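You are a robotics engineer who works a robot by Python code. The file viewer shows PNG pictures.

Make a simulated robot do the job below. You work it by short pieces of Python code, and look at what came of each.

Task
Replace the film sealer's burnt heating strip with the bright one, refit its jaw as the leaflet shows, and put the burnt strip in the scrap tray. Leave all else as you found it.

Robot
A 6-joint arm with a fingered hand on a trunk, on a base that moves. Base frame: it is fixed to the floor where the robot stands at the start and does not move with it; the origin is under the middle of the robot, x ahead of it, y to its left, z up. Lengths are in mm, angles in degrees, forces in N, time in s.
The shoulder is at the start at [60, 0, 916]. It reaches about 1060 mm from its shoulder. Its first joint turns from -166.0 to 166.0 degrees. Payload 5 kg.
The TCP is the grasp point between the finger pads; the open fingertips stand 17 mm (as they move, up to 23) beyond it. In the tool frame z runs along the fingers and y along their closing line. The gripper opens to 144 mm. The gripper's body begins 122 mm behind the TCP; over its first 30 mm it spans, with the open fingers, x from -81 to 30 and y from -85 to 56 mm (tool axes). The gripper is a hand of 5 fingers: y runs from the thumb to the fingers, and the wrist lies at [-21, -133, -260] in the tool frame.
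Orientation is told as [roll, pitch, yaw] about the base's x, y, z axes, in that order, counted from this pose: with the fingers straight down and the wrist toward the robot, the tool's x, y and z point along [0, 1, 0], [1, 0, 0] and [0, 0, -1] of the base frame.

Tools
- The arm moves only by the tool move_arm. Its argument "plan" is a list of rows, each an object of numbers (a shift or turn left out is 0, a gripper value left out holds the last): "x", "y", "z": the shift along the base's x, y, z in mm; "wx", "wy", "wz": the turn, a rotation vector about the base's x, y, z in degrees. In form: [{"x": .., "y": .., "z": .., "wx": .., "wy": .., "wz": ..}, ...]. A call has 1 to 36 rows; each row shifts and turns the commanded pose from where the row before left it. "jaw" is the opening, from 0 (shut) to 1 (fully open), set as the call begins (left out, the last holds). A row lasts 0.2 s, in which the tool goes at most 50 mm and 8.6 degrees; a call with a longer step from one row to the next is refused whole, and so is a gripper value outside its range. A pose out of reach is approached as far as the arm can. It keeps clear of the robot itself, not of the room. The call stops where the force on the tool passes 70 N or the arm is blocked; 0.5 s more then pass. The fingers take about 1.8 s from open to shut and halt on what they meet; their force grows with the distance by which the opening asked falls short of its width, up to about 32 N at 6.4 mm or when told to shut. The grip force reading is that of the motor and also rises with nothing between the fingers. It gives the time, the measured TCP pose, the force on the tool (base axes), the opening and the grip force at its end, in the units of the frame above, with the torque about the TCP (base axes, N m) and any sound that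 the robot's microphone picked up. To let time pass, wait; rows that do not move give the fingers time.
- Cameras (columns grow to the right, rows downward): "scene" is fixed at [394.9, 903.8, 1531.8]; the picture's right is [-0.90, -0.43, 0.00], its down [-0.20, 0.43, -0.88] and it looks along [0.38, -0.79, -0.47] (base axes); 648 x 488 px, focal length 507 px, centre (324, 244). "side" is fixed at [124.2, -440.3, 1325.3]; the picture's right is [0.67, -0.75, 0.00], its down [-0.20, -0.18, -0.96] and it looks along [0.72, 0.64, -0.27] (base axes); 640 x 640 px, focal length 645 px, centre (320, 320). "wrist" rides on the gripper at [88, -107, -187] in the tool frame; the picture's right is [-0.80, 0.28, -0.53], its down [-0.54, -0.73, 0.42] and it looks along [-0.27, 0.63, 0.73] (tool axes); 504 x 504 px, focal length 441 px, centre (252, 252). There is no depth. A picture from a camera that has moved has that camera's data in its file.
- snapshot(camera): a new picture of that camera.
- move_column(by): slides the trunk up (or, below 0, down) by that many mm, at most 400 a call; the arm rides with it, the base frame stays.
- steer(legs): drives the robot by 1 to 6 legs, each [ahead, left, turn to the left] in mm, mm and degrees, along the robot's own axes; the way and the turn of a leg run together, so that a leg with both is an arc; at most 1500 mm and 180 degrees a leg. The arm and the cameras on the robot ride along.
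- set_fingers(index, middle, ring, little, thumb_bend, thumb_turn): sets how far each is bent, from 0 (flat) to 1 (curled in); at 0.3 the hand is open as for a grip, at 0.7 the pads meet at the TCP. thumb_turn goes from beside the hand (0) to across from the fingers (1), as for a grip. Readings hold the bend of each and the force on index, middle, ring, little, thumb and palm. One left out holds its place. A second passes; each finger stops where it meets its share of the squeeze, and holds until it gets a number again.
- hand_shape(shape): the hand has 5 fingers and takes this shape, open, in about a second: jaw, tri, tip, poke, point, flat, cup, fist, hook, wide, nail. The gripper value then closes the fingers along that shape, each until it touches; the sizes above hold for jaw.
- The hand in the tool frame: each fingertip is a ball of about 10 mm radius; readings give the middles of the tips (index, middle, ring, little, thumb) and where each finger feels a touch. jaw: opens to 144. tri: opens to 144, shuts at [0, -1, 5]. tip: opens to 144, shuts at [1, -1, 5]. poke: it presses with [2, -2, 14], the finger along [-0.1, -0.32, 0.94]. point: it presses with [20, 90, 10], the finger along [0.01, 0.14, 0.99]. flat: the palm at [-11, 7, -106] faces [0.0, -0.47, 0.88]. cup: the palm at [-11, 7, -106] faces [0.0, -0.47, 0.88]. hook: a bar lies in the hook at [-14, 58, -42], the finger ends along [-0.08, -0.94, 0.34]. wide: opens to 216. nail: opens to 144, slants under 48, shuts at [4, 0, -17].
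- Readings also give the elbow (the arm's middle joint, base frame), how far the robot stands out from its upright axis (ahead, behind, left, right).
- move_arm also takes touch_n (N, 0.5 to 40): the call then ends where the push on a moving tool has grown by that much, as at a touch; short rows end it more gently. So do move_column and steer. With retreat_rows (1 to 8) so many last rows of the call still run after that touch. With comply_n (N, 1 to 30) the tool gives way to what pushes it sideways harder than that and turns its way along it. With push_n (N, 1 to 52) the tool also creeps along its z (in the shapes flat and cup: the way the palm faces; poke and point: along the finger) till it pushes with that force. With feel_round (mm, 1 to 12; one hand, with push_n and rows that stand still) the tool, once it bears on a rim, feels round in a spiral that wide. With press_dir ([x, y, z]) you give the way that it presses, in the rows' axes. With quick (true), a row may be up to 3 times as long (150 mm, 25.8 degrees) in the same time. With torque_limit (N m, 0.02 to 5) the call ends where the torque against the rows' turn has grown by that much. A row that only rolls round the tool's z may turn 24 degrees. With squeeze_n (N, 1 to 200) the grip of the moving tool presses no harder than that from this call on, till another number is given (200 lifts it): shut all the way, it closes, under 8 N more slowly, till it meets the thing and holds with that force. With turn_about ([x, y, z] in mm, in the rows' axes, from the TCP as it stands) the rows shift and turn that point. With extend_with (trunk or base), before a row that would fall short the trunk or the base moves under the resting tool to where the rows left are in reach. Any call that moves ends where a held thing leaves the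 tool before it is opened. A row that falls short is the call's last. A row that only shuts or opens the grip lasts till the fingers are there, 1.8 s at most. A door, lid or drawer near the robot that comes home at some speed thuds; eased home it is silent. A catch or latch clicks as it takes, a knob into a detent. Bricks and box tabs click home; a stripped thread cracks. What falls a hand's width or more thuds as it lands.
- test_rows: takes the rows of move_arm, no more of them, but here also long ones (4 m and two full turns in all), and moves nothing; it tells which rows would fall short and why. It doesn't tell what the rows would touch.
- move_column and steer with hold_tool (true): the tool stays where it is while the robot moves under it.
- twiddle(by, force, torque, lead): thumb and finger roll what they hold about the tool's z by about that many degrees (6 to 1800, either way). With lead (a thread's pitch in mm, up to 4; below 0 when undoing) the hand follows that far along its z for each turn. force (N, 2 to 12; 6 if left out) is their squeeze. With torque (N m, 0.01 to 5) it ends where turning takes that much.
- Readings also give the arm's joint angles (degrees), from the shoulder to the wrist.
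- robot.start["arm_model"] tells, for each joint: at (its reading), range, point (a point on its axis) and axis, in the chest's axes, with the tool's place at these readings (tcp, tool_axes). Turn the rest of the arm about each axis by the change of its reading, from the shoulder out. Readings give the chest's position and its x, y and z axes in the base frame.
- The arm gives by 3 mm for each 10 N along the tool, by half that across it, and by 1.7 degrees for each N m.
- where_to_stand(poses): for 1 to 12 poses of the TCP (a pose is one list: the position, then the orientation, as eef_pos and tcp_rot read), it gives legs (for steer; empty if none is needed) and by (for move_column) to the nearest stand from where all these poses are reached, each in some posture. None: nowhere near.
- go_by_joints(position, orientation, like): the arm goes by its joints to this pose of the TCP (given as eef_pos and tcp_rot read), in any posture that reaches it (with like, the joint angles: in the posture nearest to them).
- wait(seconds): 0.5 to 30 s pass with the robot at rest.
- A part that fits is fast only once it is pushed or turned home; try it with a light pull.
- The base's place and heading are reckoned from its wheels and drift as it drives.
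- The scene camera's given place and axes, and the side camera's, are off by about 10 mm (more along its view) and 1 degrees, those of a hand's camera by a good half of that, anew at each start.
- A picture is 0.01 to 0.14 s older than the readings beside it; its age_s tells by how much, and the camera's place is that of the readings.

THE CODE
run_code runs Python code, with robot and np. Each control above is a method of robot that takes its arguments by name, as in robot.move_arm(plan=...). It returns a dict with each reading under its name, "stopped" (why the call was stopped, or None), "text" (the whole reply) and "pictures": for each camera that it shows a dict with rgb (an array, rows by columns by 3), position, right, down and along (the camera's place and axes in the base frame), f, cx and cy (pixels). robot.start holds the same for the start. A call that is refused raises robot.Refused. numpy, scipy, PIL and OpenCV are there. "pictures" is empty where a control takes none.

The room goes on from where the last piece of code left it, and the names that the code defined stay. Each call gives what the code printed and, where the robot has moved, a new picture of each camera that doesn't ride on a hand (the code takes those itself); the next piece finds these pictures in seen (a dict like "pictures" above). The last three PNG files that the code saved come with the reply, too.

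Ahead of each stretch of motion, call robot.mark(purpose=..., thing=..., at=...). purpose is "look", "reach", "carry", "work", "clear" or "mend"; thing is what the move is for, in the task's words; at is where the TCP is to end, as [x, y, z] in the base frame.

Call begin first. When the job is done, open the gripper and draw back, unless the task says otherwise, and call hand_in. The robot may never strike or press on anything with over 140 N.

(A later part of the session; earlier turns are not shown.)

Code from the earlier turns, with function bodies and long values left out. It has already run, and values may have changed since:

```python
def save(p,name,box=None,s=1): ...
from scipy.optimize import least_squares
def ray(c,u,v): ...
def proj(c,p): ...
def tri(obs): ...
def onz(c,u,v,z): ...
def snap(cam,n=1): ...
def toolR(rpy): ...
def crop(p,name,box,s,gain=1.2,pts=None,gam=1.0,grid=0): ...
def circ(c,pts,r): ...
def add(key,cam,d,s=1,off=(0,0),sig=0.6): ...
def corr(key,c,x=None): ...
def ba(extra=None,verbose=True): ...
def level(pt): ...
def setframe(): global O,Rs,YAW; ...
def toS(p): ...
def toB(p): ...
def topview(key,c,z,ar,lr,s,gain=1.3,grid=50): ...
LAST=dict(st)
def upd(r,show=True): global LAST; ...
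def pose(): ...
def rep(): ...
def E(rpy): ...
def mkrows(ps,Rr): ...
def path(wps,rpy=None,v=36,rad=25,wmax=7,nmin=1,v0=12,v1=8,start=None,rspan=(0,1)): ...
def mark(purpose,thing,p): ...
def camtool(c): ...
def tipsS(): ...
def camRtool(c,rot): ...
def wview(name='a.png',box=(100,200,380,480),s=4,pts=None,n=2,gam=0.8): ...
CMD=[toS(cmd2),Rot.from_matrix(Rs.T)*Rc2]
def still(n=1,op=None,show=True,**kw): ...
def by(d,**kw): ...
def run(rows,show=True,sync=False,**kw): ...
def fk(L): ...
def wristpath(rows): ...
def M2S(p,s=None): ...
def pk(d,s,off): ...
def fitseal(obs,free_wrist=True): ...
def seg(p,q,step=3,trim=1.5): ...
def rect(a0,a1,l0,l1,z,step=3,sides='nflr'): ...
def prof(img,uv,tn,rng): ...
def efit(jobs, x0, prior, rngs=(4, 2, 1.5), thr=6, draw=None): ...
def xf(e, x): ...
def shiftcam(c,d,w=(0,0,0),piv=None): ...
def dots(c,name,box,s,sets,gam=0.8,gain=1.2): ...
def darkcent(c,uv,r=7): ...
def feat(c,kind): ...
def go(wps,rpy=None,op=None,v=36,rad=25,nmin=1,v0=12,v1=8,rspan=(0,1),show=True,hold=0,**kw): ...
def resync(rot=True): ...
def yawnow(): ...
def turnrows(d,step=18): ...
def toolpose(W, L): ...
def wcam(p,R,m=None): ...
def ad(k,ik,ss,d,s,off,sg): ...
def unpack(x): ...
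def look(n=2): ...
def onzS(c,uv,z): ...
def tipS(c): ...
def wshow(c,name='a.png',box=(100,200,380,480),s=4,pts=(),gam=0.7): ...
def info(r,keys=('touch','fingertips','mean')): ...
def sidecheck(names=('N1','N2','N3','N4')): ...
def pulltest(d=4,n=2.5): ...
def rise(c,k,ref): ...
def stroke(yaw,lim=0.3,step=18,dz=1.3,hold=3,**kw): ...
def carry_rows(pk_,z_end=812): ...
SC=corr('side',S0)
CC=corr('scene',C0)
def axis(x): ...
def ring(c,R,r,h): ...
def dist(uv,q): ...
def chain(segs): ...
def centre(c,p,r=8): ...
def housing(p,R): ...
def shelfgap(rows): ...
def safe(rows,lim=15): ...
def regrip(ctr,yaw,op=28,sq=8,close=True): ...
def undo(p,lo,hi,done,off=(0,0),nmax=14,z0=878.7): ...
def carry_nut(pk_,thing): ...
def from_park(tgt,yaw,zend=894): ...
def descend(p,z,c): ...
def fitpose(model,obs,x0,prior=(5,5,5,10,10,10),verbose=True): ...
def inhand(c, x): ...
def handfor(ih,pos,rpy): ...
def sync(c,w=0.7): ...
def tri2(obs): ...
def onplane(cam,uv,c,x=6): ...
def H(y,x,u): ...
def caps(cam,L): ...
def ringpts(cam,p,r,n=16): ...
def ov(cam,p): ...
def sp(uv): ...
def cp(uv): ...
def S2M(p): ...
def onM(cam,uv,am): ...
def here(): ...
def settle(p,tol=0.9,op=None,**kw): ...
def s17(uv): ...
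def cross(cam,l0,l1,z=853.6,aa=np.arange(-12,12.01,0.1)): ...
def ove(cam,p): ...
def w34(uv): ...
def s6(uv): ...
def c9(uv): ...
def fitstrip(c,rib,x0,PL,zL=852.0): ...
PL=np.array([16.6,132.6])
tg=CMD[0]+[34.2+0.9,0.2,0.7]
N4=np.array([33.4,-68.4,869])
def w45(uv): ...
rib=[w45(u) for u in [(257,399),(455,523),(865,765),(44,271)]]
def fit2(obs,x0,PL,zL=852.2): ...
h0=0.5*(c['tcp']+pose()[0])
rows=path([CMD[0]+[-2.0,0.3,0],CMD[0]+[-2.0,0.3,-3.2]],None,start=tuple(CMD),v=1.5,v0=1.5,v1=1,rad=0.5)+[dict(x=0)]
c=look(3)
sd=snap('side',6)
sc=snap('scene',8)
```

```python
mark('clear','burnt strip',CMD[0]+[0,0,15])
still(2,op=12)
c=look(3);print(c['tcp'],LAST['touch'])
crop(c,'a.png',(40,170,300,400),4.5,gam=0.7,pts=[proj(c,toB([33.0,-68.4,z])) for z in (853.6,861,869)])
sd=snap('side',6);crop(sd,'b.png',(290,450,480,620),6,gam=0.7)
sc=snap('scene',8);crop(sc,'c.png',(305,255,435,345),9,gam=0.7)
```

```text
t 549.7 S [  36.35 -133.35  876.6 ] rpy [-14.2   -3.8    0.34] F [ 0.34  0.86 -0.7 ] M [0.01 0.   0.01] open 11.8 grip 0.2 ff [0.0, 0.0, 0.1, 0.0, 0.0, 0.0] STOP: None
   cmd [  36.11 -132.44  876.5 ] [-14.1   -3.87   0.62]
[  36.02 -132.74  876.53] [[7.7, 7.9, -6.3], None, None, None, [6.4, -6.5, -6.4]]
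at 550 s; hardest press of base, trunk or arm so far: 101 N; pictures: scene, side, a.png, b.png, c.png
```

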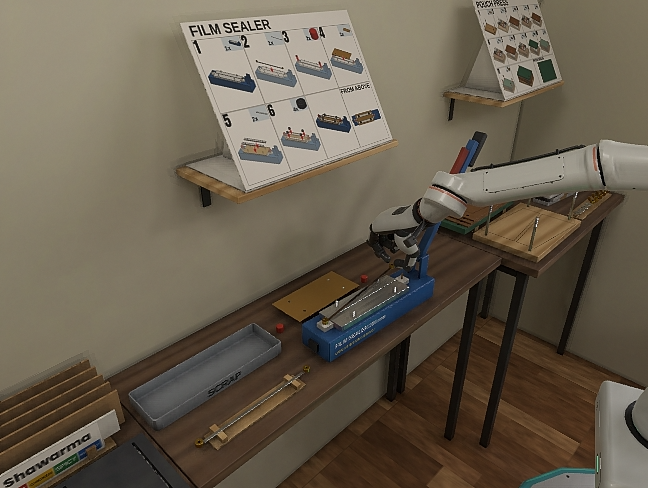

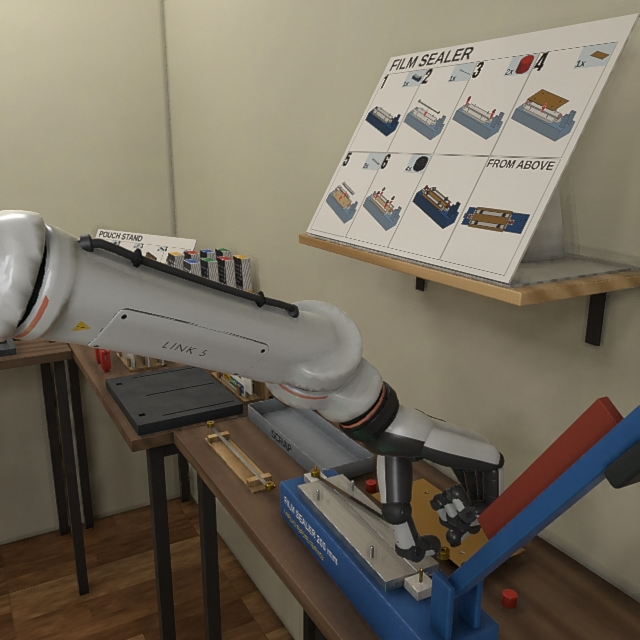

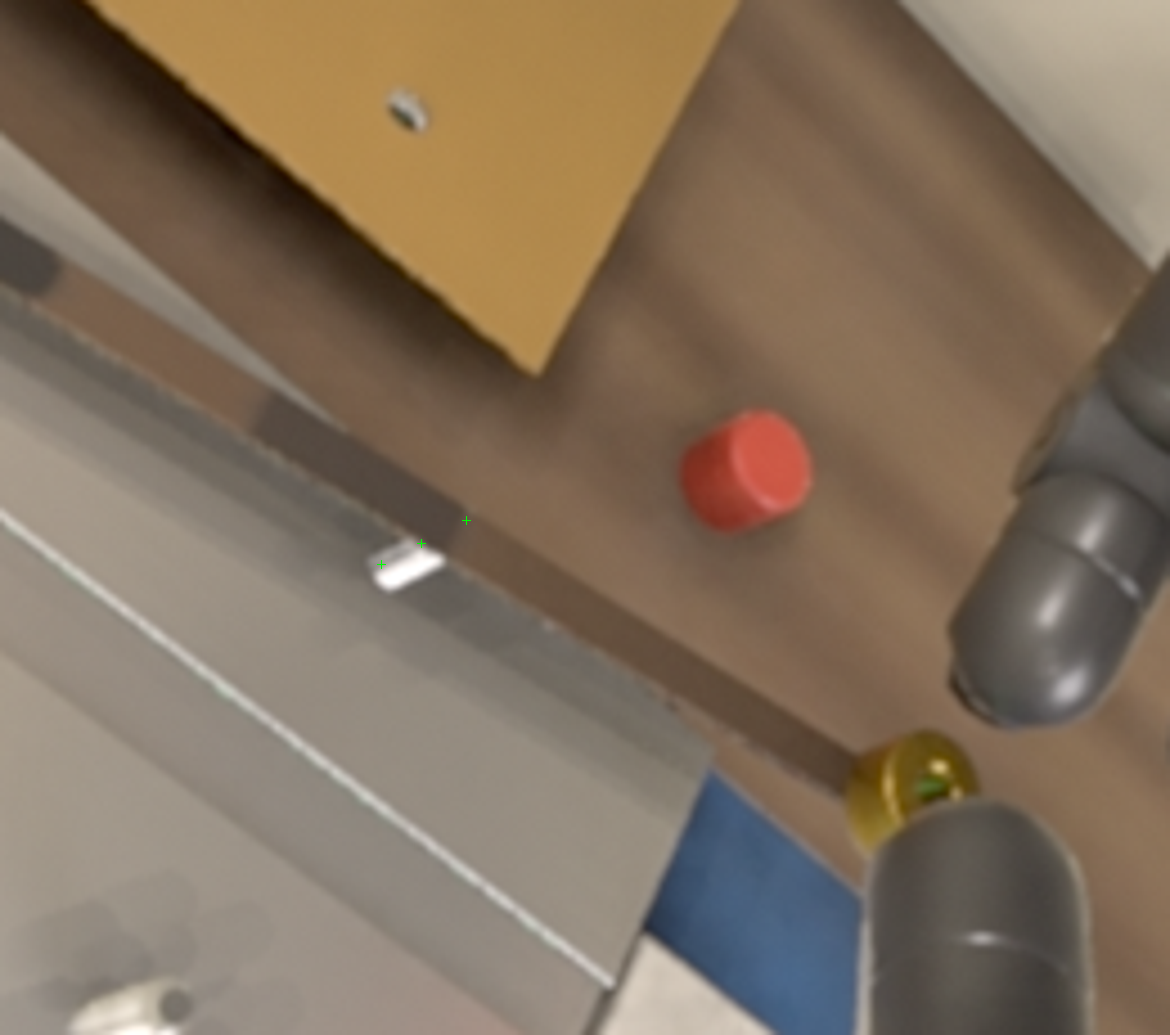

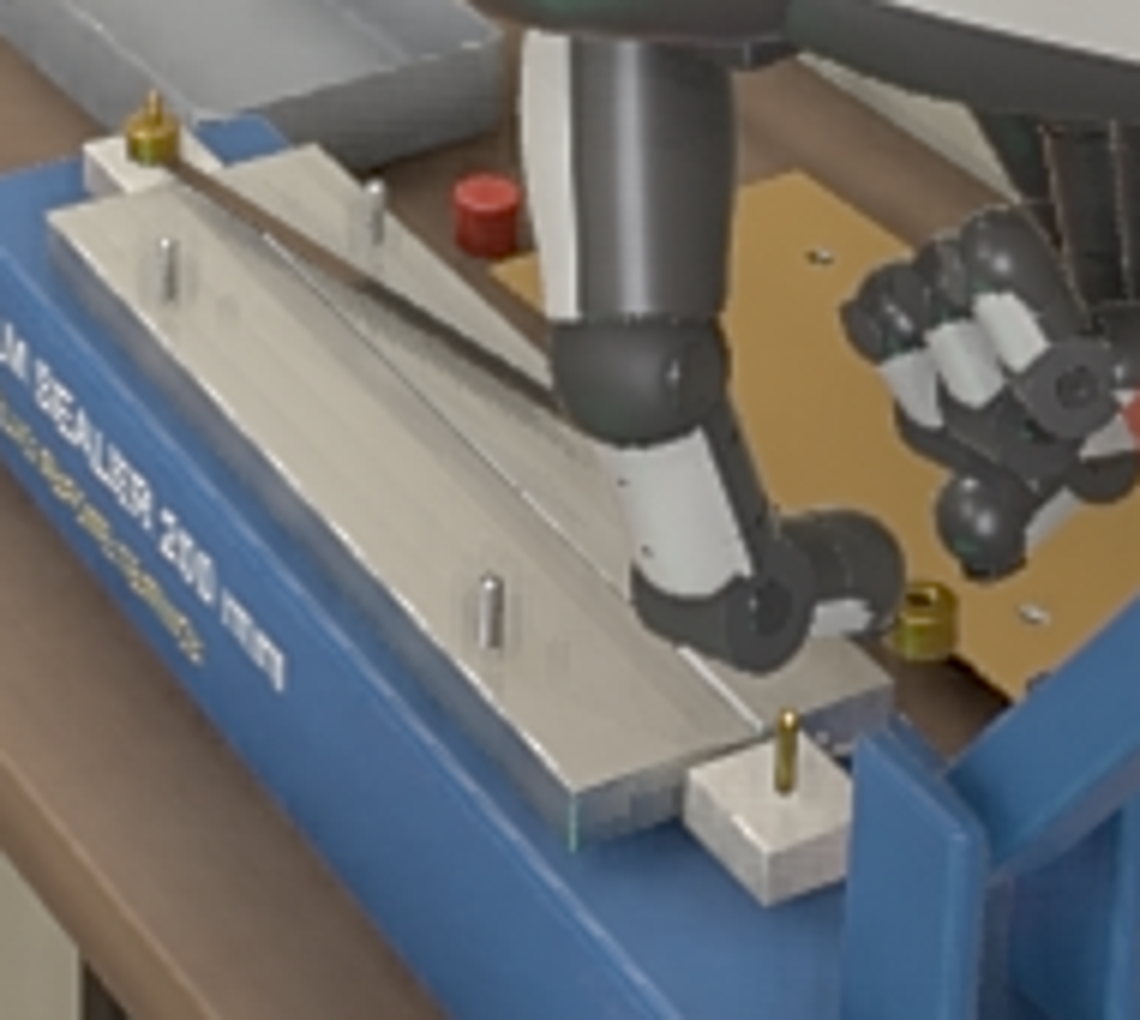

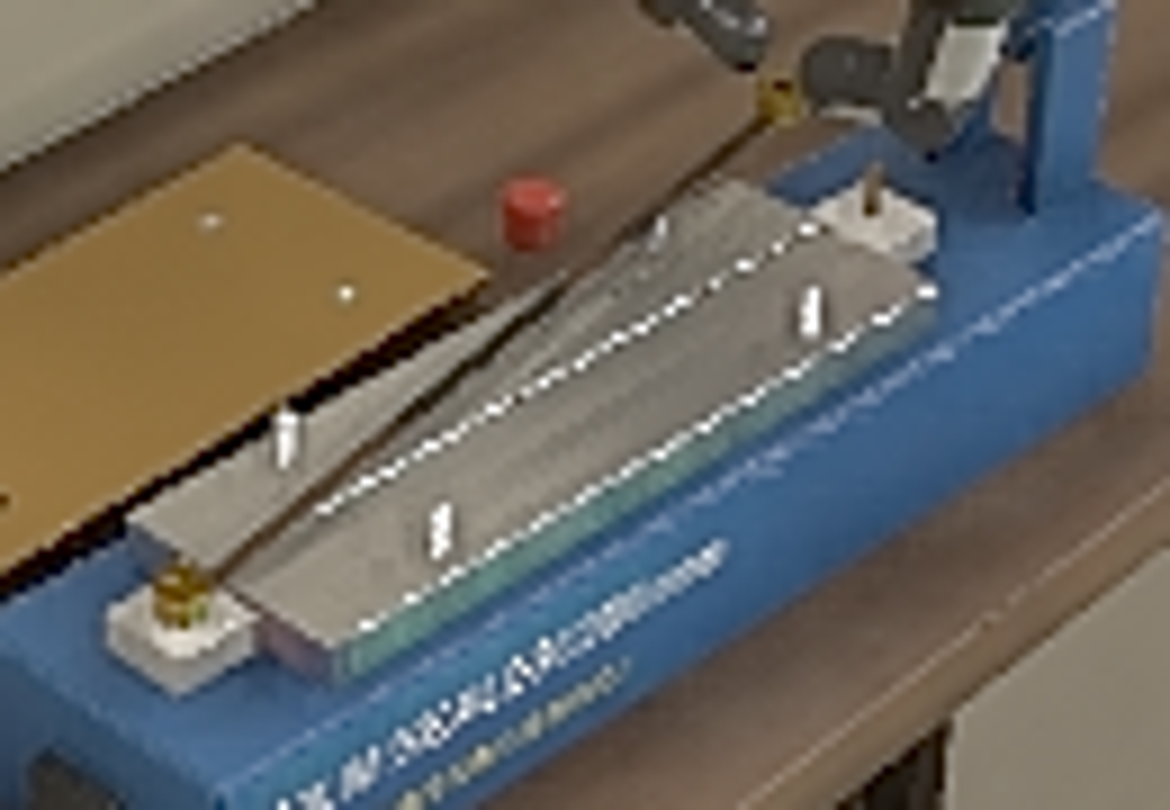

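```python
ER,e=tri2([(c,w45((929,783))),(SC,s6((928,601)))]);print(ER,e)
sync(c,0.6)
tg=np.array([28.7,2.3,852.3])
mark('reach','burnt strip',tg)
rows=chain([([CMD[0]+[0,0,14],[30,-40,886],[tg[0],tg[1],880],[tg[0],tg[1],868]],[0,-2,0.7],dict(v=22,v0=5,v1=4,rad=14,rspan=(0.08,0.8)))])+[dict(x=0)]
print(len(rows));run(safe(rows),jaw=12/144)
c=look(3);print(c['tcp'],tipS(c)[[0,4]])
crop(c,'a.png',(0,200,340,440),3.4,gam=0.7)
sd=snap('side',6);crop(sd,'b.png',(290,450,480,620),6,gam=0.7)
sc=snap('scene',8);crop(sc,'c.png',(305,255,435,345),9,gam=0.7)
```

```text
[  36.22 -125.3   879.49] 0.44830188871981136
13
t 552.6 S [ 28.64   2.32 868.1 ] rpy [-0.1  -2.2   1.04] F [1.2  0.51 0.1 ] M [ 0.02  0.01 -0.03] open 11.8 grip 0.1 ff [0.0, 0.0, 0.0, 0.0, 0.1, 0.0] STOP: None
   cmd [ 28.7   2.3 868. ] [-0.  -2.   0.7]
[ 28.47   2.9  868.27] [[ 45.     7.31 884.21]
 [ 10.25   5.81 885.38]]
at 553 s; hardest press of base, trunk or arm so far: 101 N; pictures: scene, side, a.png, b.png, c.png
```

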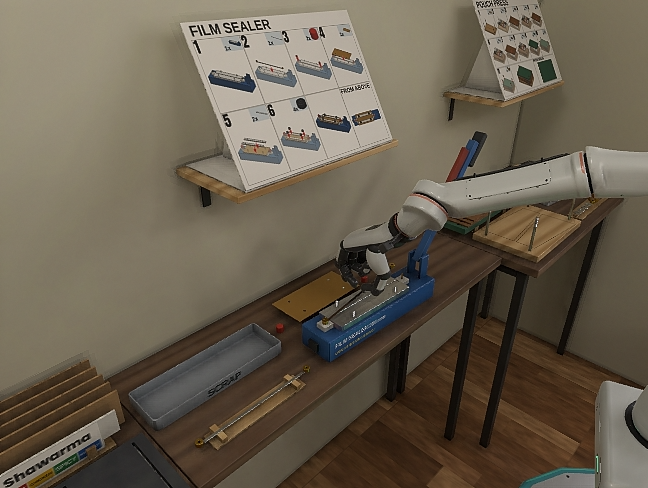

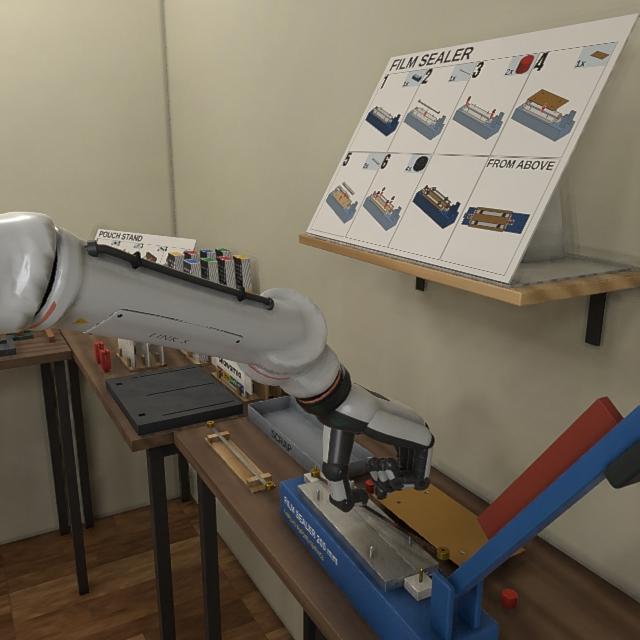

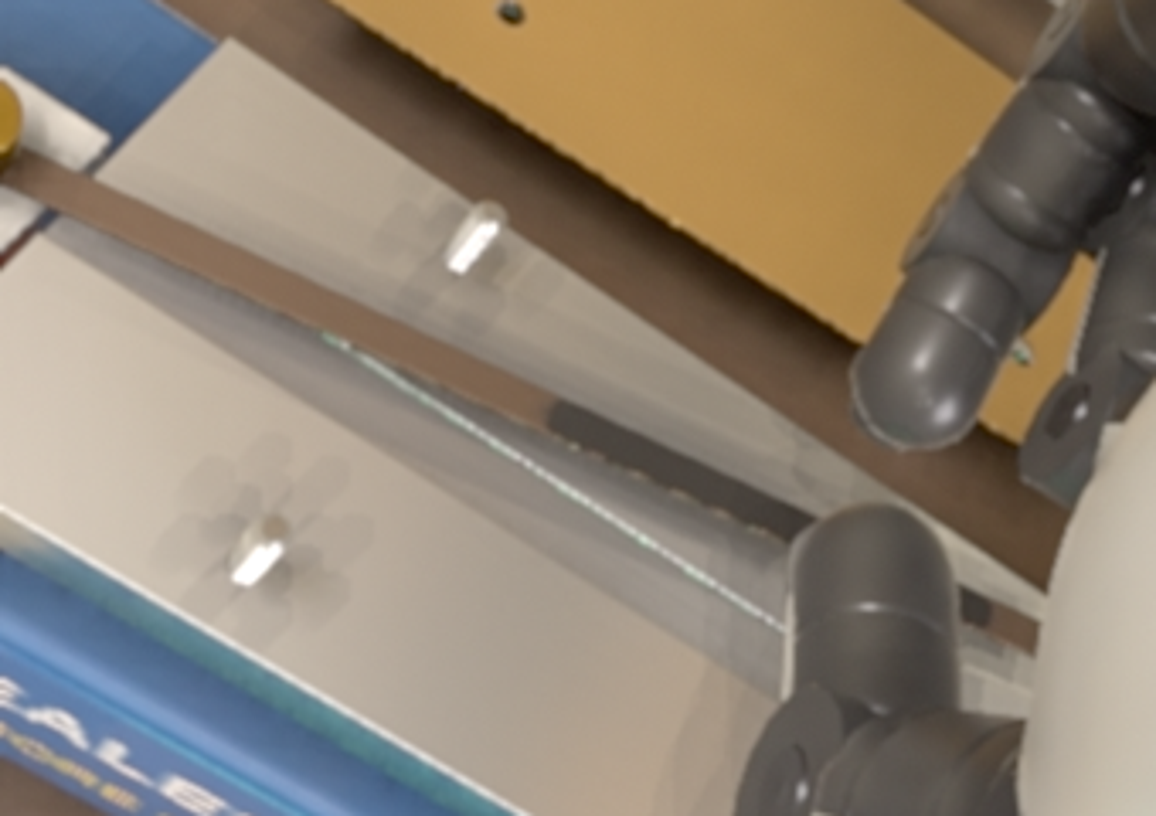

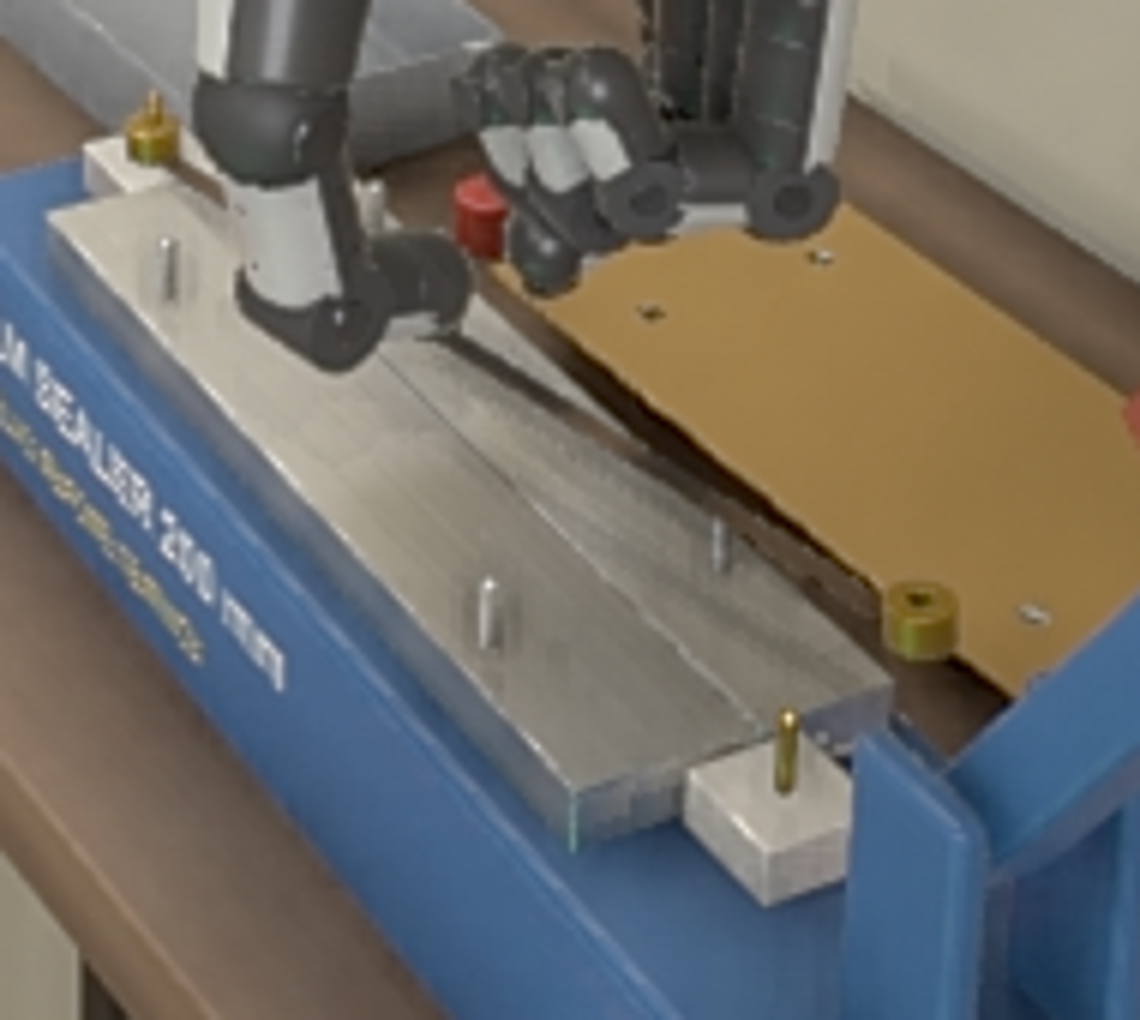

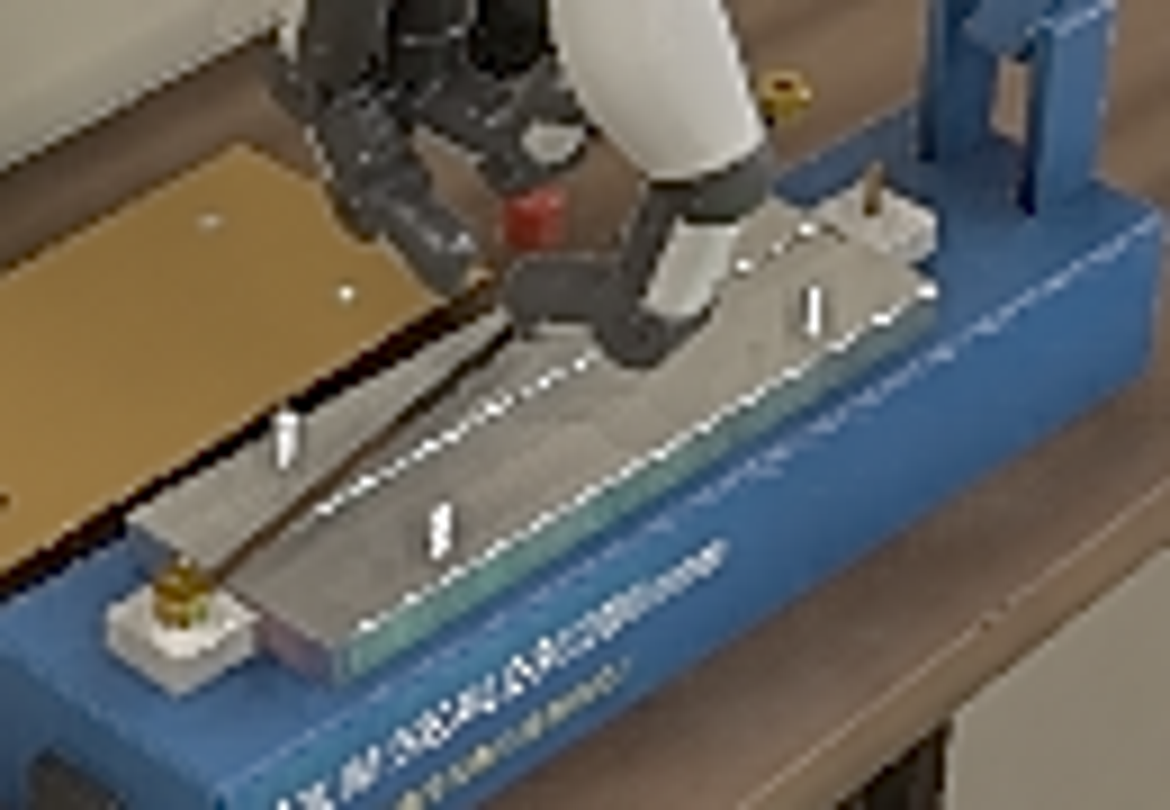

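```python
def w34b(uv): return np.array(uv)/3.4+[0,200]
A,B,res=fit2([(c,[w34b(u) for u in [(30,175),(300,297),(553,415),(800,529),(985,612)]],1)],np.array([36.2,-125.3,872.3]),PL);print(A,B,res,(A+B)/2)
sync(c,0.6)
tg=np.array([27.8,1.8,852.3])
go([tg],[0,-2,0.7],v=5,v0=5,v1=2,touch_n=3)
h=here();print(h)
c=look(2);crop(c,'a.png',(140,270,340,420),5,gam=0.7)
sd=snap('side',6);crop(sd,'b.png',(320,470,420,550),10,gam=0.7)
```

```text
[ 16.78 132.6  852.2 ] [  36.64 -124.45  872.3 ] [ 0.1 -0.4  0.1  0.3 -0.2  0.  -0.   0.1] [ 26.71   4.07 862.25]
t 553.9 S [ 27.76   0.86 852.1 ] rpy [-0.1  -2.2   1.04] F [0.38 0.13 0.1 ] M [ 0.04  0.03 -0.01] open 11.8 grip 0.1 ff [0.0, 0.0, 0.0, 0.0, 0.0, 0.0] STOP: None
   cmd [ 27.8   1.8 852.3] [ 0.  -2.   0.7]
[ 27.77   1.19 851.8 ]
at 554 s; hardest press of base, trunk or arm so far: 101 N; pictures: scene, side, a.png, b.png
```

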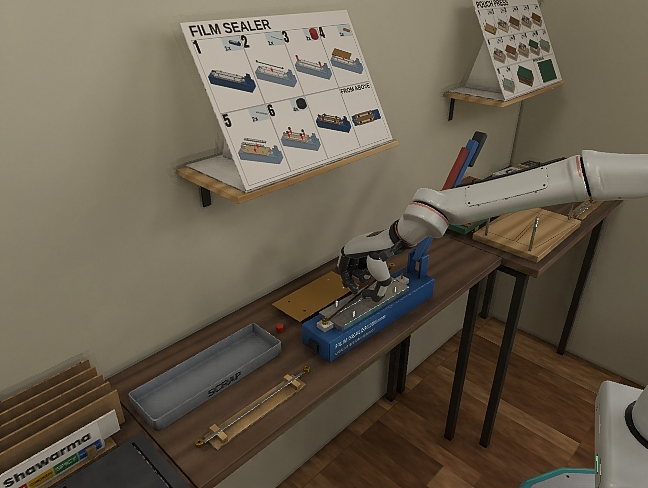

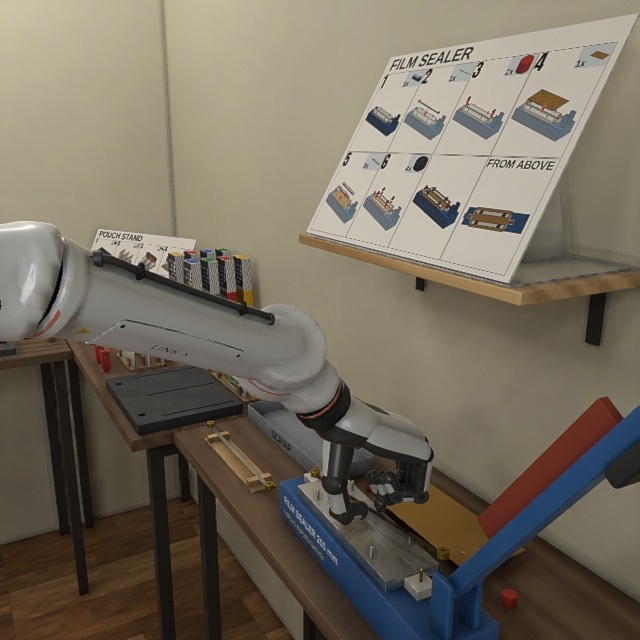

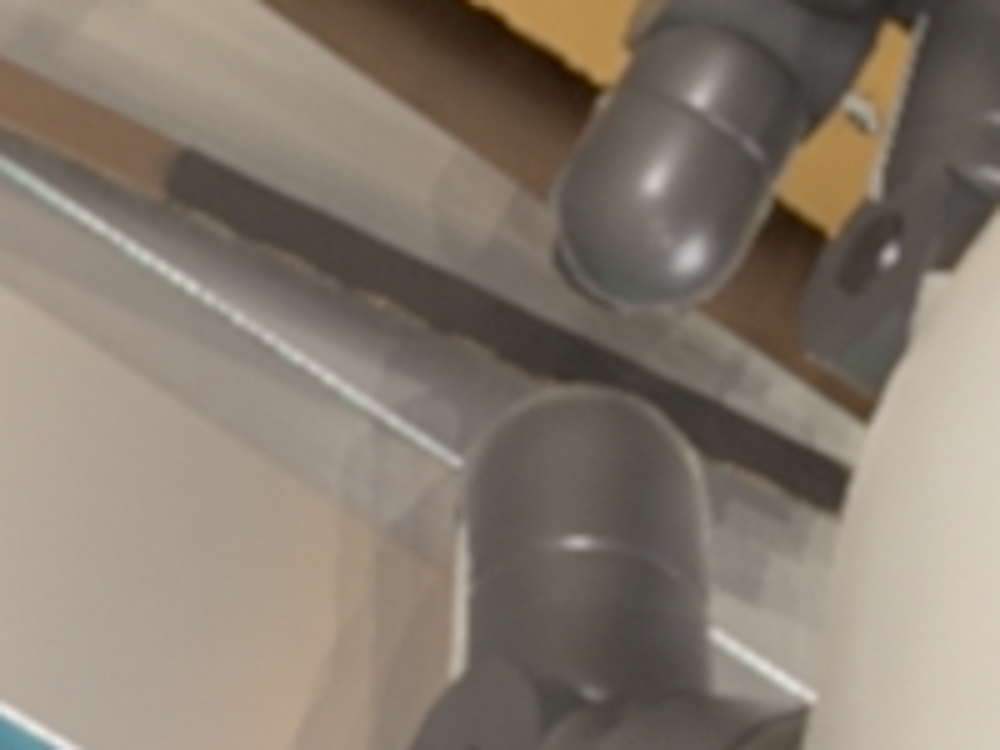

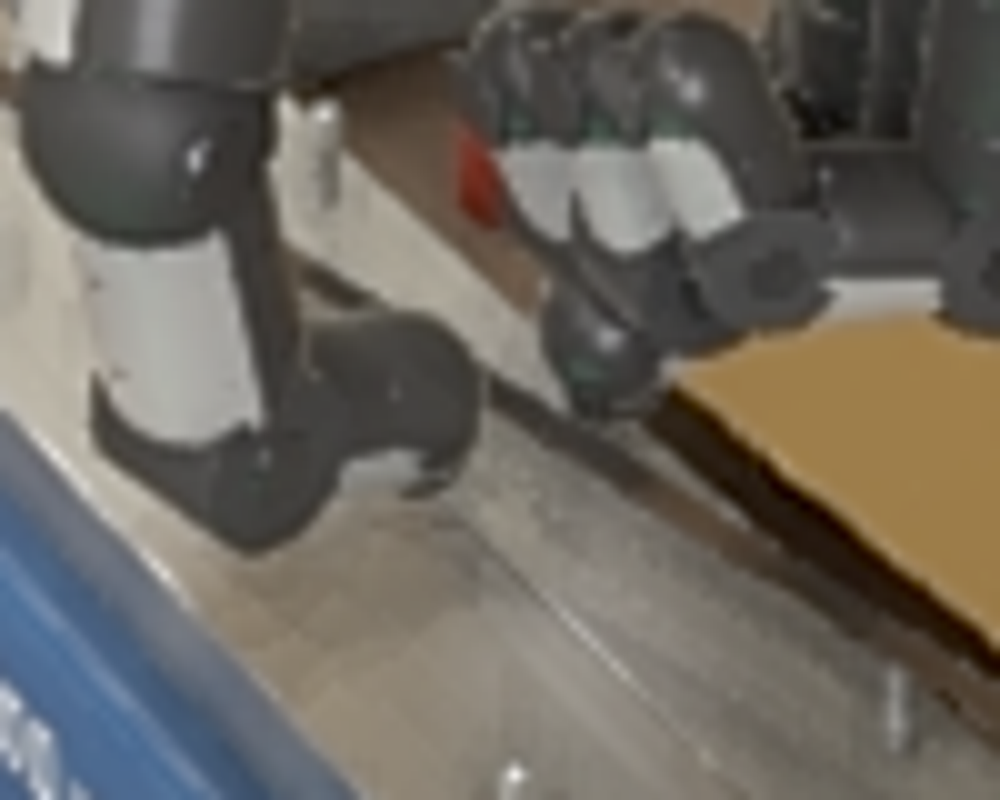

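```python
still(3,op=0,squeeze_n=6)
c=look(2);print(c['tcp'],LAST['touch'],LAST['fingertips'])
crop(c,'a.png',(0,200,340,440),3.4,gam=0.7)
sd=snap('side',6);crop(sd,'b.png',(290,450,480,620),6,gam=0.7)
sc=snap('scene',8);crop(sc,'c.png',(305,255,435,345),9,gam=0.7)
```

```text
t 555.6 S [ 26.03   0.06 852.7 ] rpy [-0.1  -2.2   1.04] F [ 0.6  -0.53  2.  ] M [0.03 0.01 0.  ] open 0.0 grip 5.3 ff [3.1, 0.1, 0.0, 0.1, 3.8, 0.0] STOP: None
   cmd [ 27.8   1.8 852.3] [ 0.  -2.   0.7]
[ 26.4    1.37 852.25] [[5.2, 1.3, -12.5], None, None, None, [5.3, -4.3, -11.0]] [[5.3, 7.2, -17.3], [-12.5, -5.3, -78.4], [-35.2, -9.5, -87.5], [-50.8, -10.0, -97.1], [3.4, -10.3, -19.4]]
at 556 s; hardest press of base, trunk or arm so far: 101 N; pictures: scene, side, a.png, b.png, c.png
```

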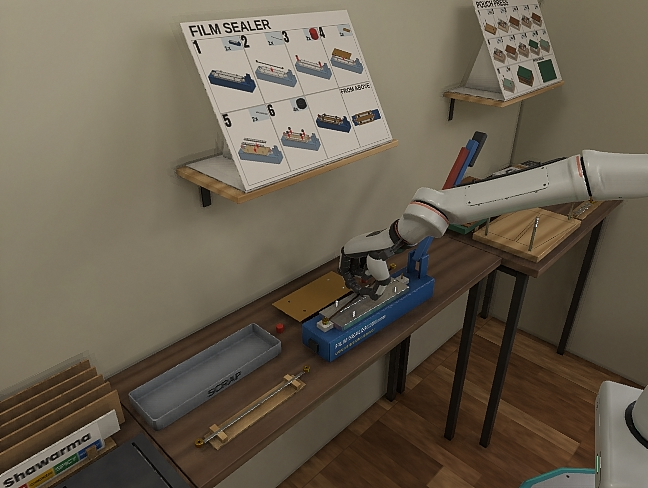

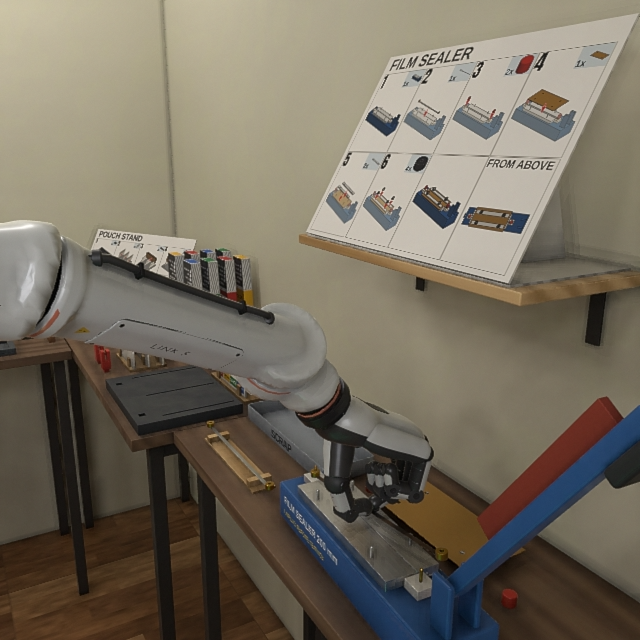

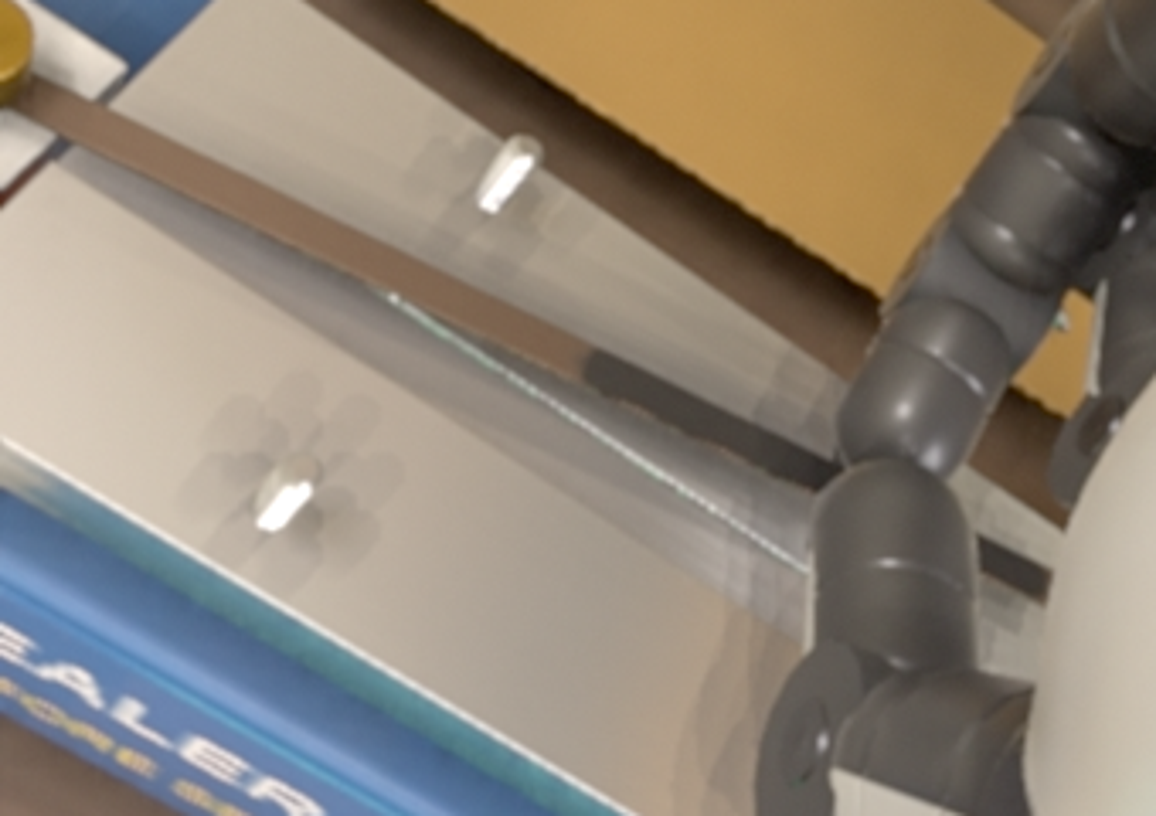

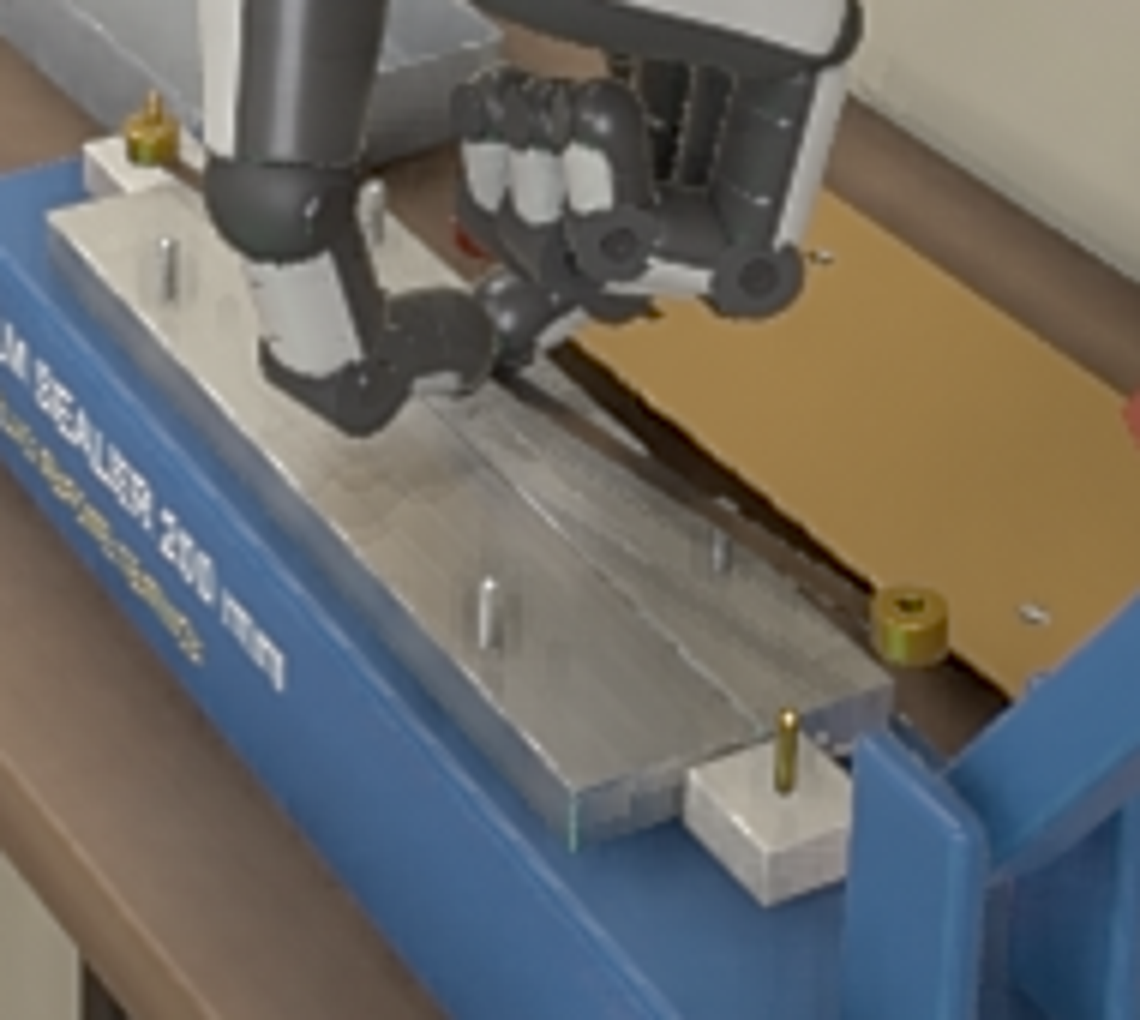

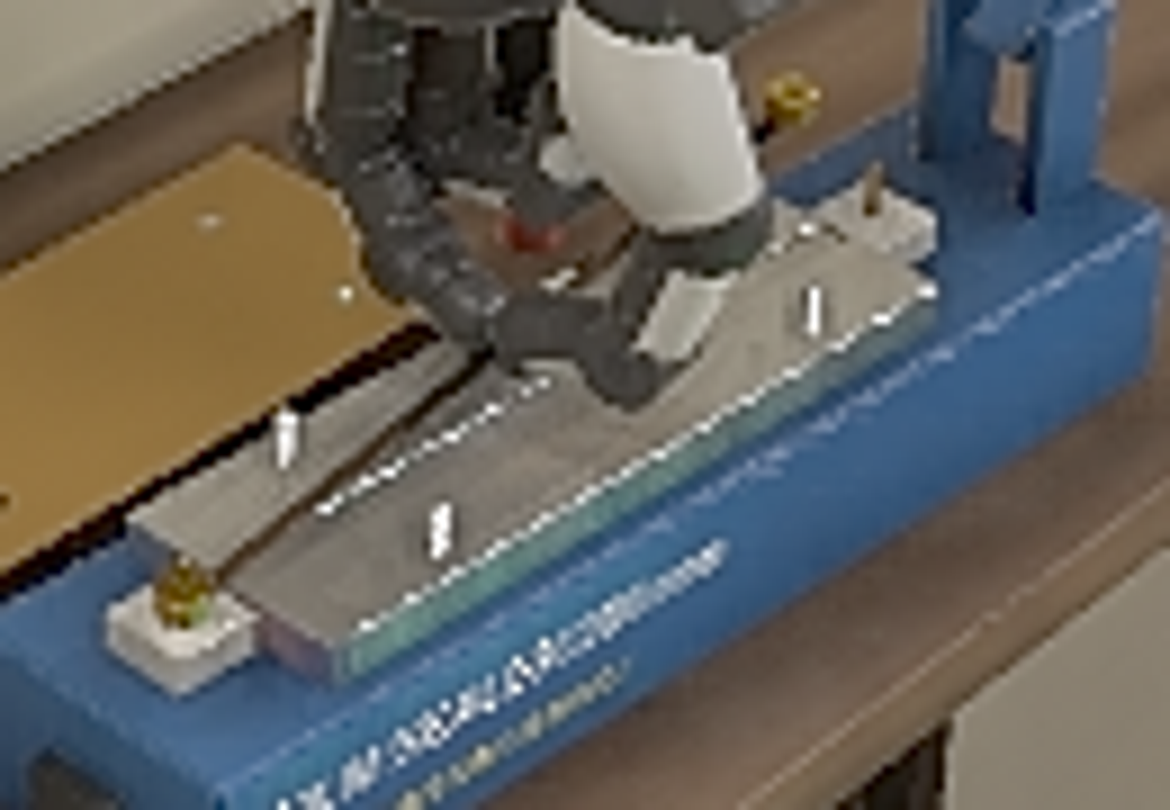

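```python
mark('carry','burnt strip',[124,361,800])
sync(c,0.6)
rows=path([CMD[0]+[0,0,26]],[4,-2,0.9],start=tuple(CMD),v=4,v0=1.2,v1=3,rspan=(0.15,1))+[dict(x=0)]
run(rows,squeeze_n=7)
c=look(2);print(c['tcp'],LAST['touch'],LAST['fingertips'])
crop(c,'a.png',(0,150,340,440),3.4,gam=0.7)
sd=snap('side',6);crop(sd,'b.png',(290,430,480,620),6,gam=0.7)
sc=snap('scene',8);crop(sc,'c.png',(305,245,435,345),9,gam=0.7)
```

```text
t 558.3 S [ 27.12   1.8  877.6 ] rpy [ 3.9  -1.9   0.94] F [-0.22 -0.6   0.6 ] M [-0.01 -0.03  0.02] open 0.0 grip 4.5 ff [5.3, 0.1, 0.1, 0.0, 0.0, 0.1] STOP: None
   cmd [ 26.96   1.54 878.27] [ 4.  -2.   0.9]
[ 27.34   1.64 877.91] [[3.5, 1.5, -11.4], None, None, None, None] [[5.5, 7.2, -15.6], [-12.5, -5.3, -78.4], [-35.3, -7.8, -87.4], [-51.8, -9.4, -96.2], [2.9, -10.3, -19.1]]
at 558 s; hardest press of base, trunk or arm so far: 101 N; pictures: scene, side, a.png, b.png, c.png
```

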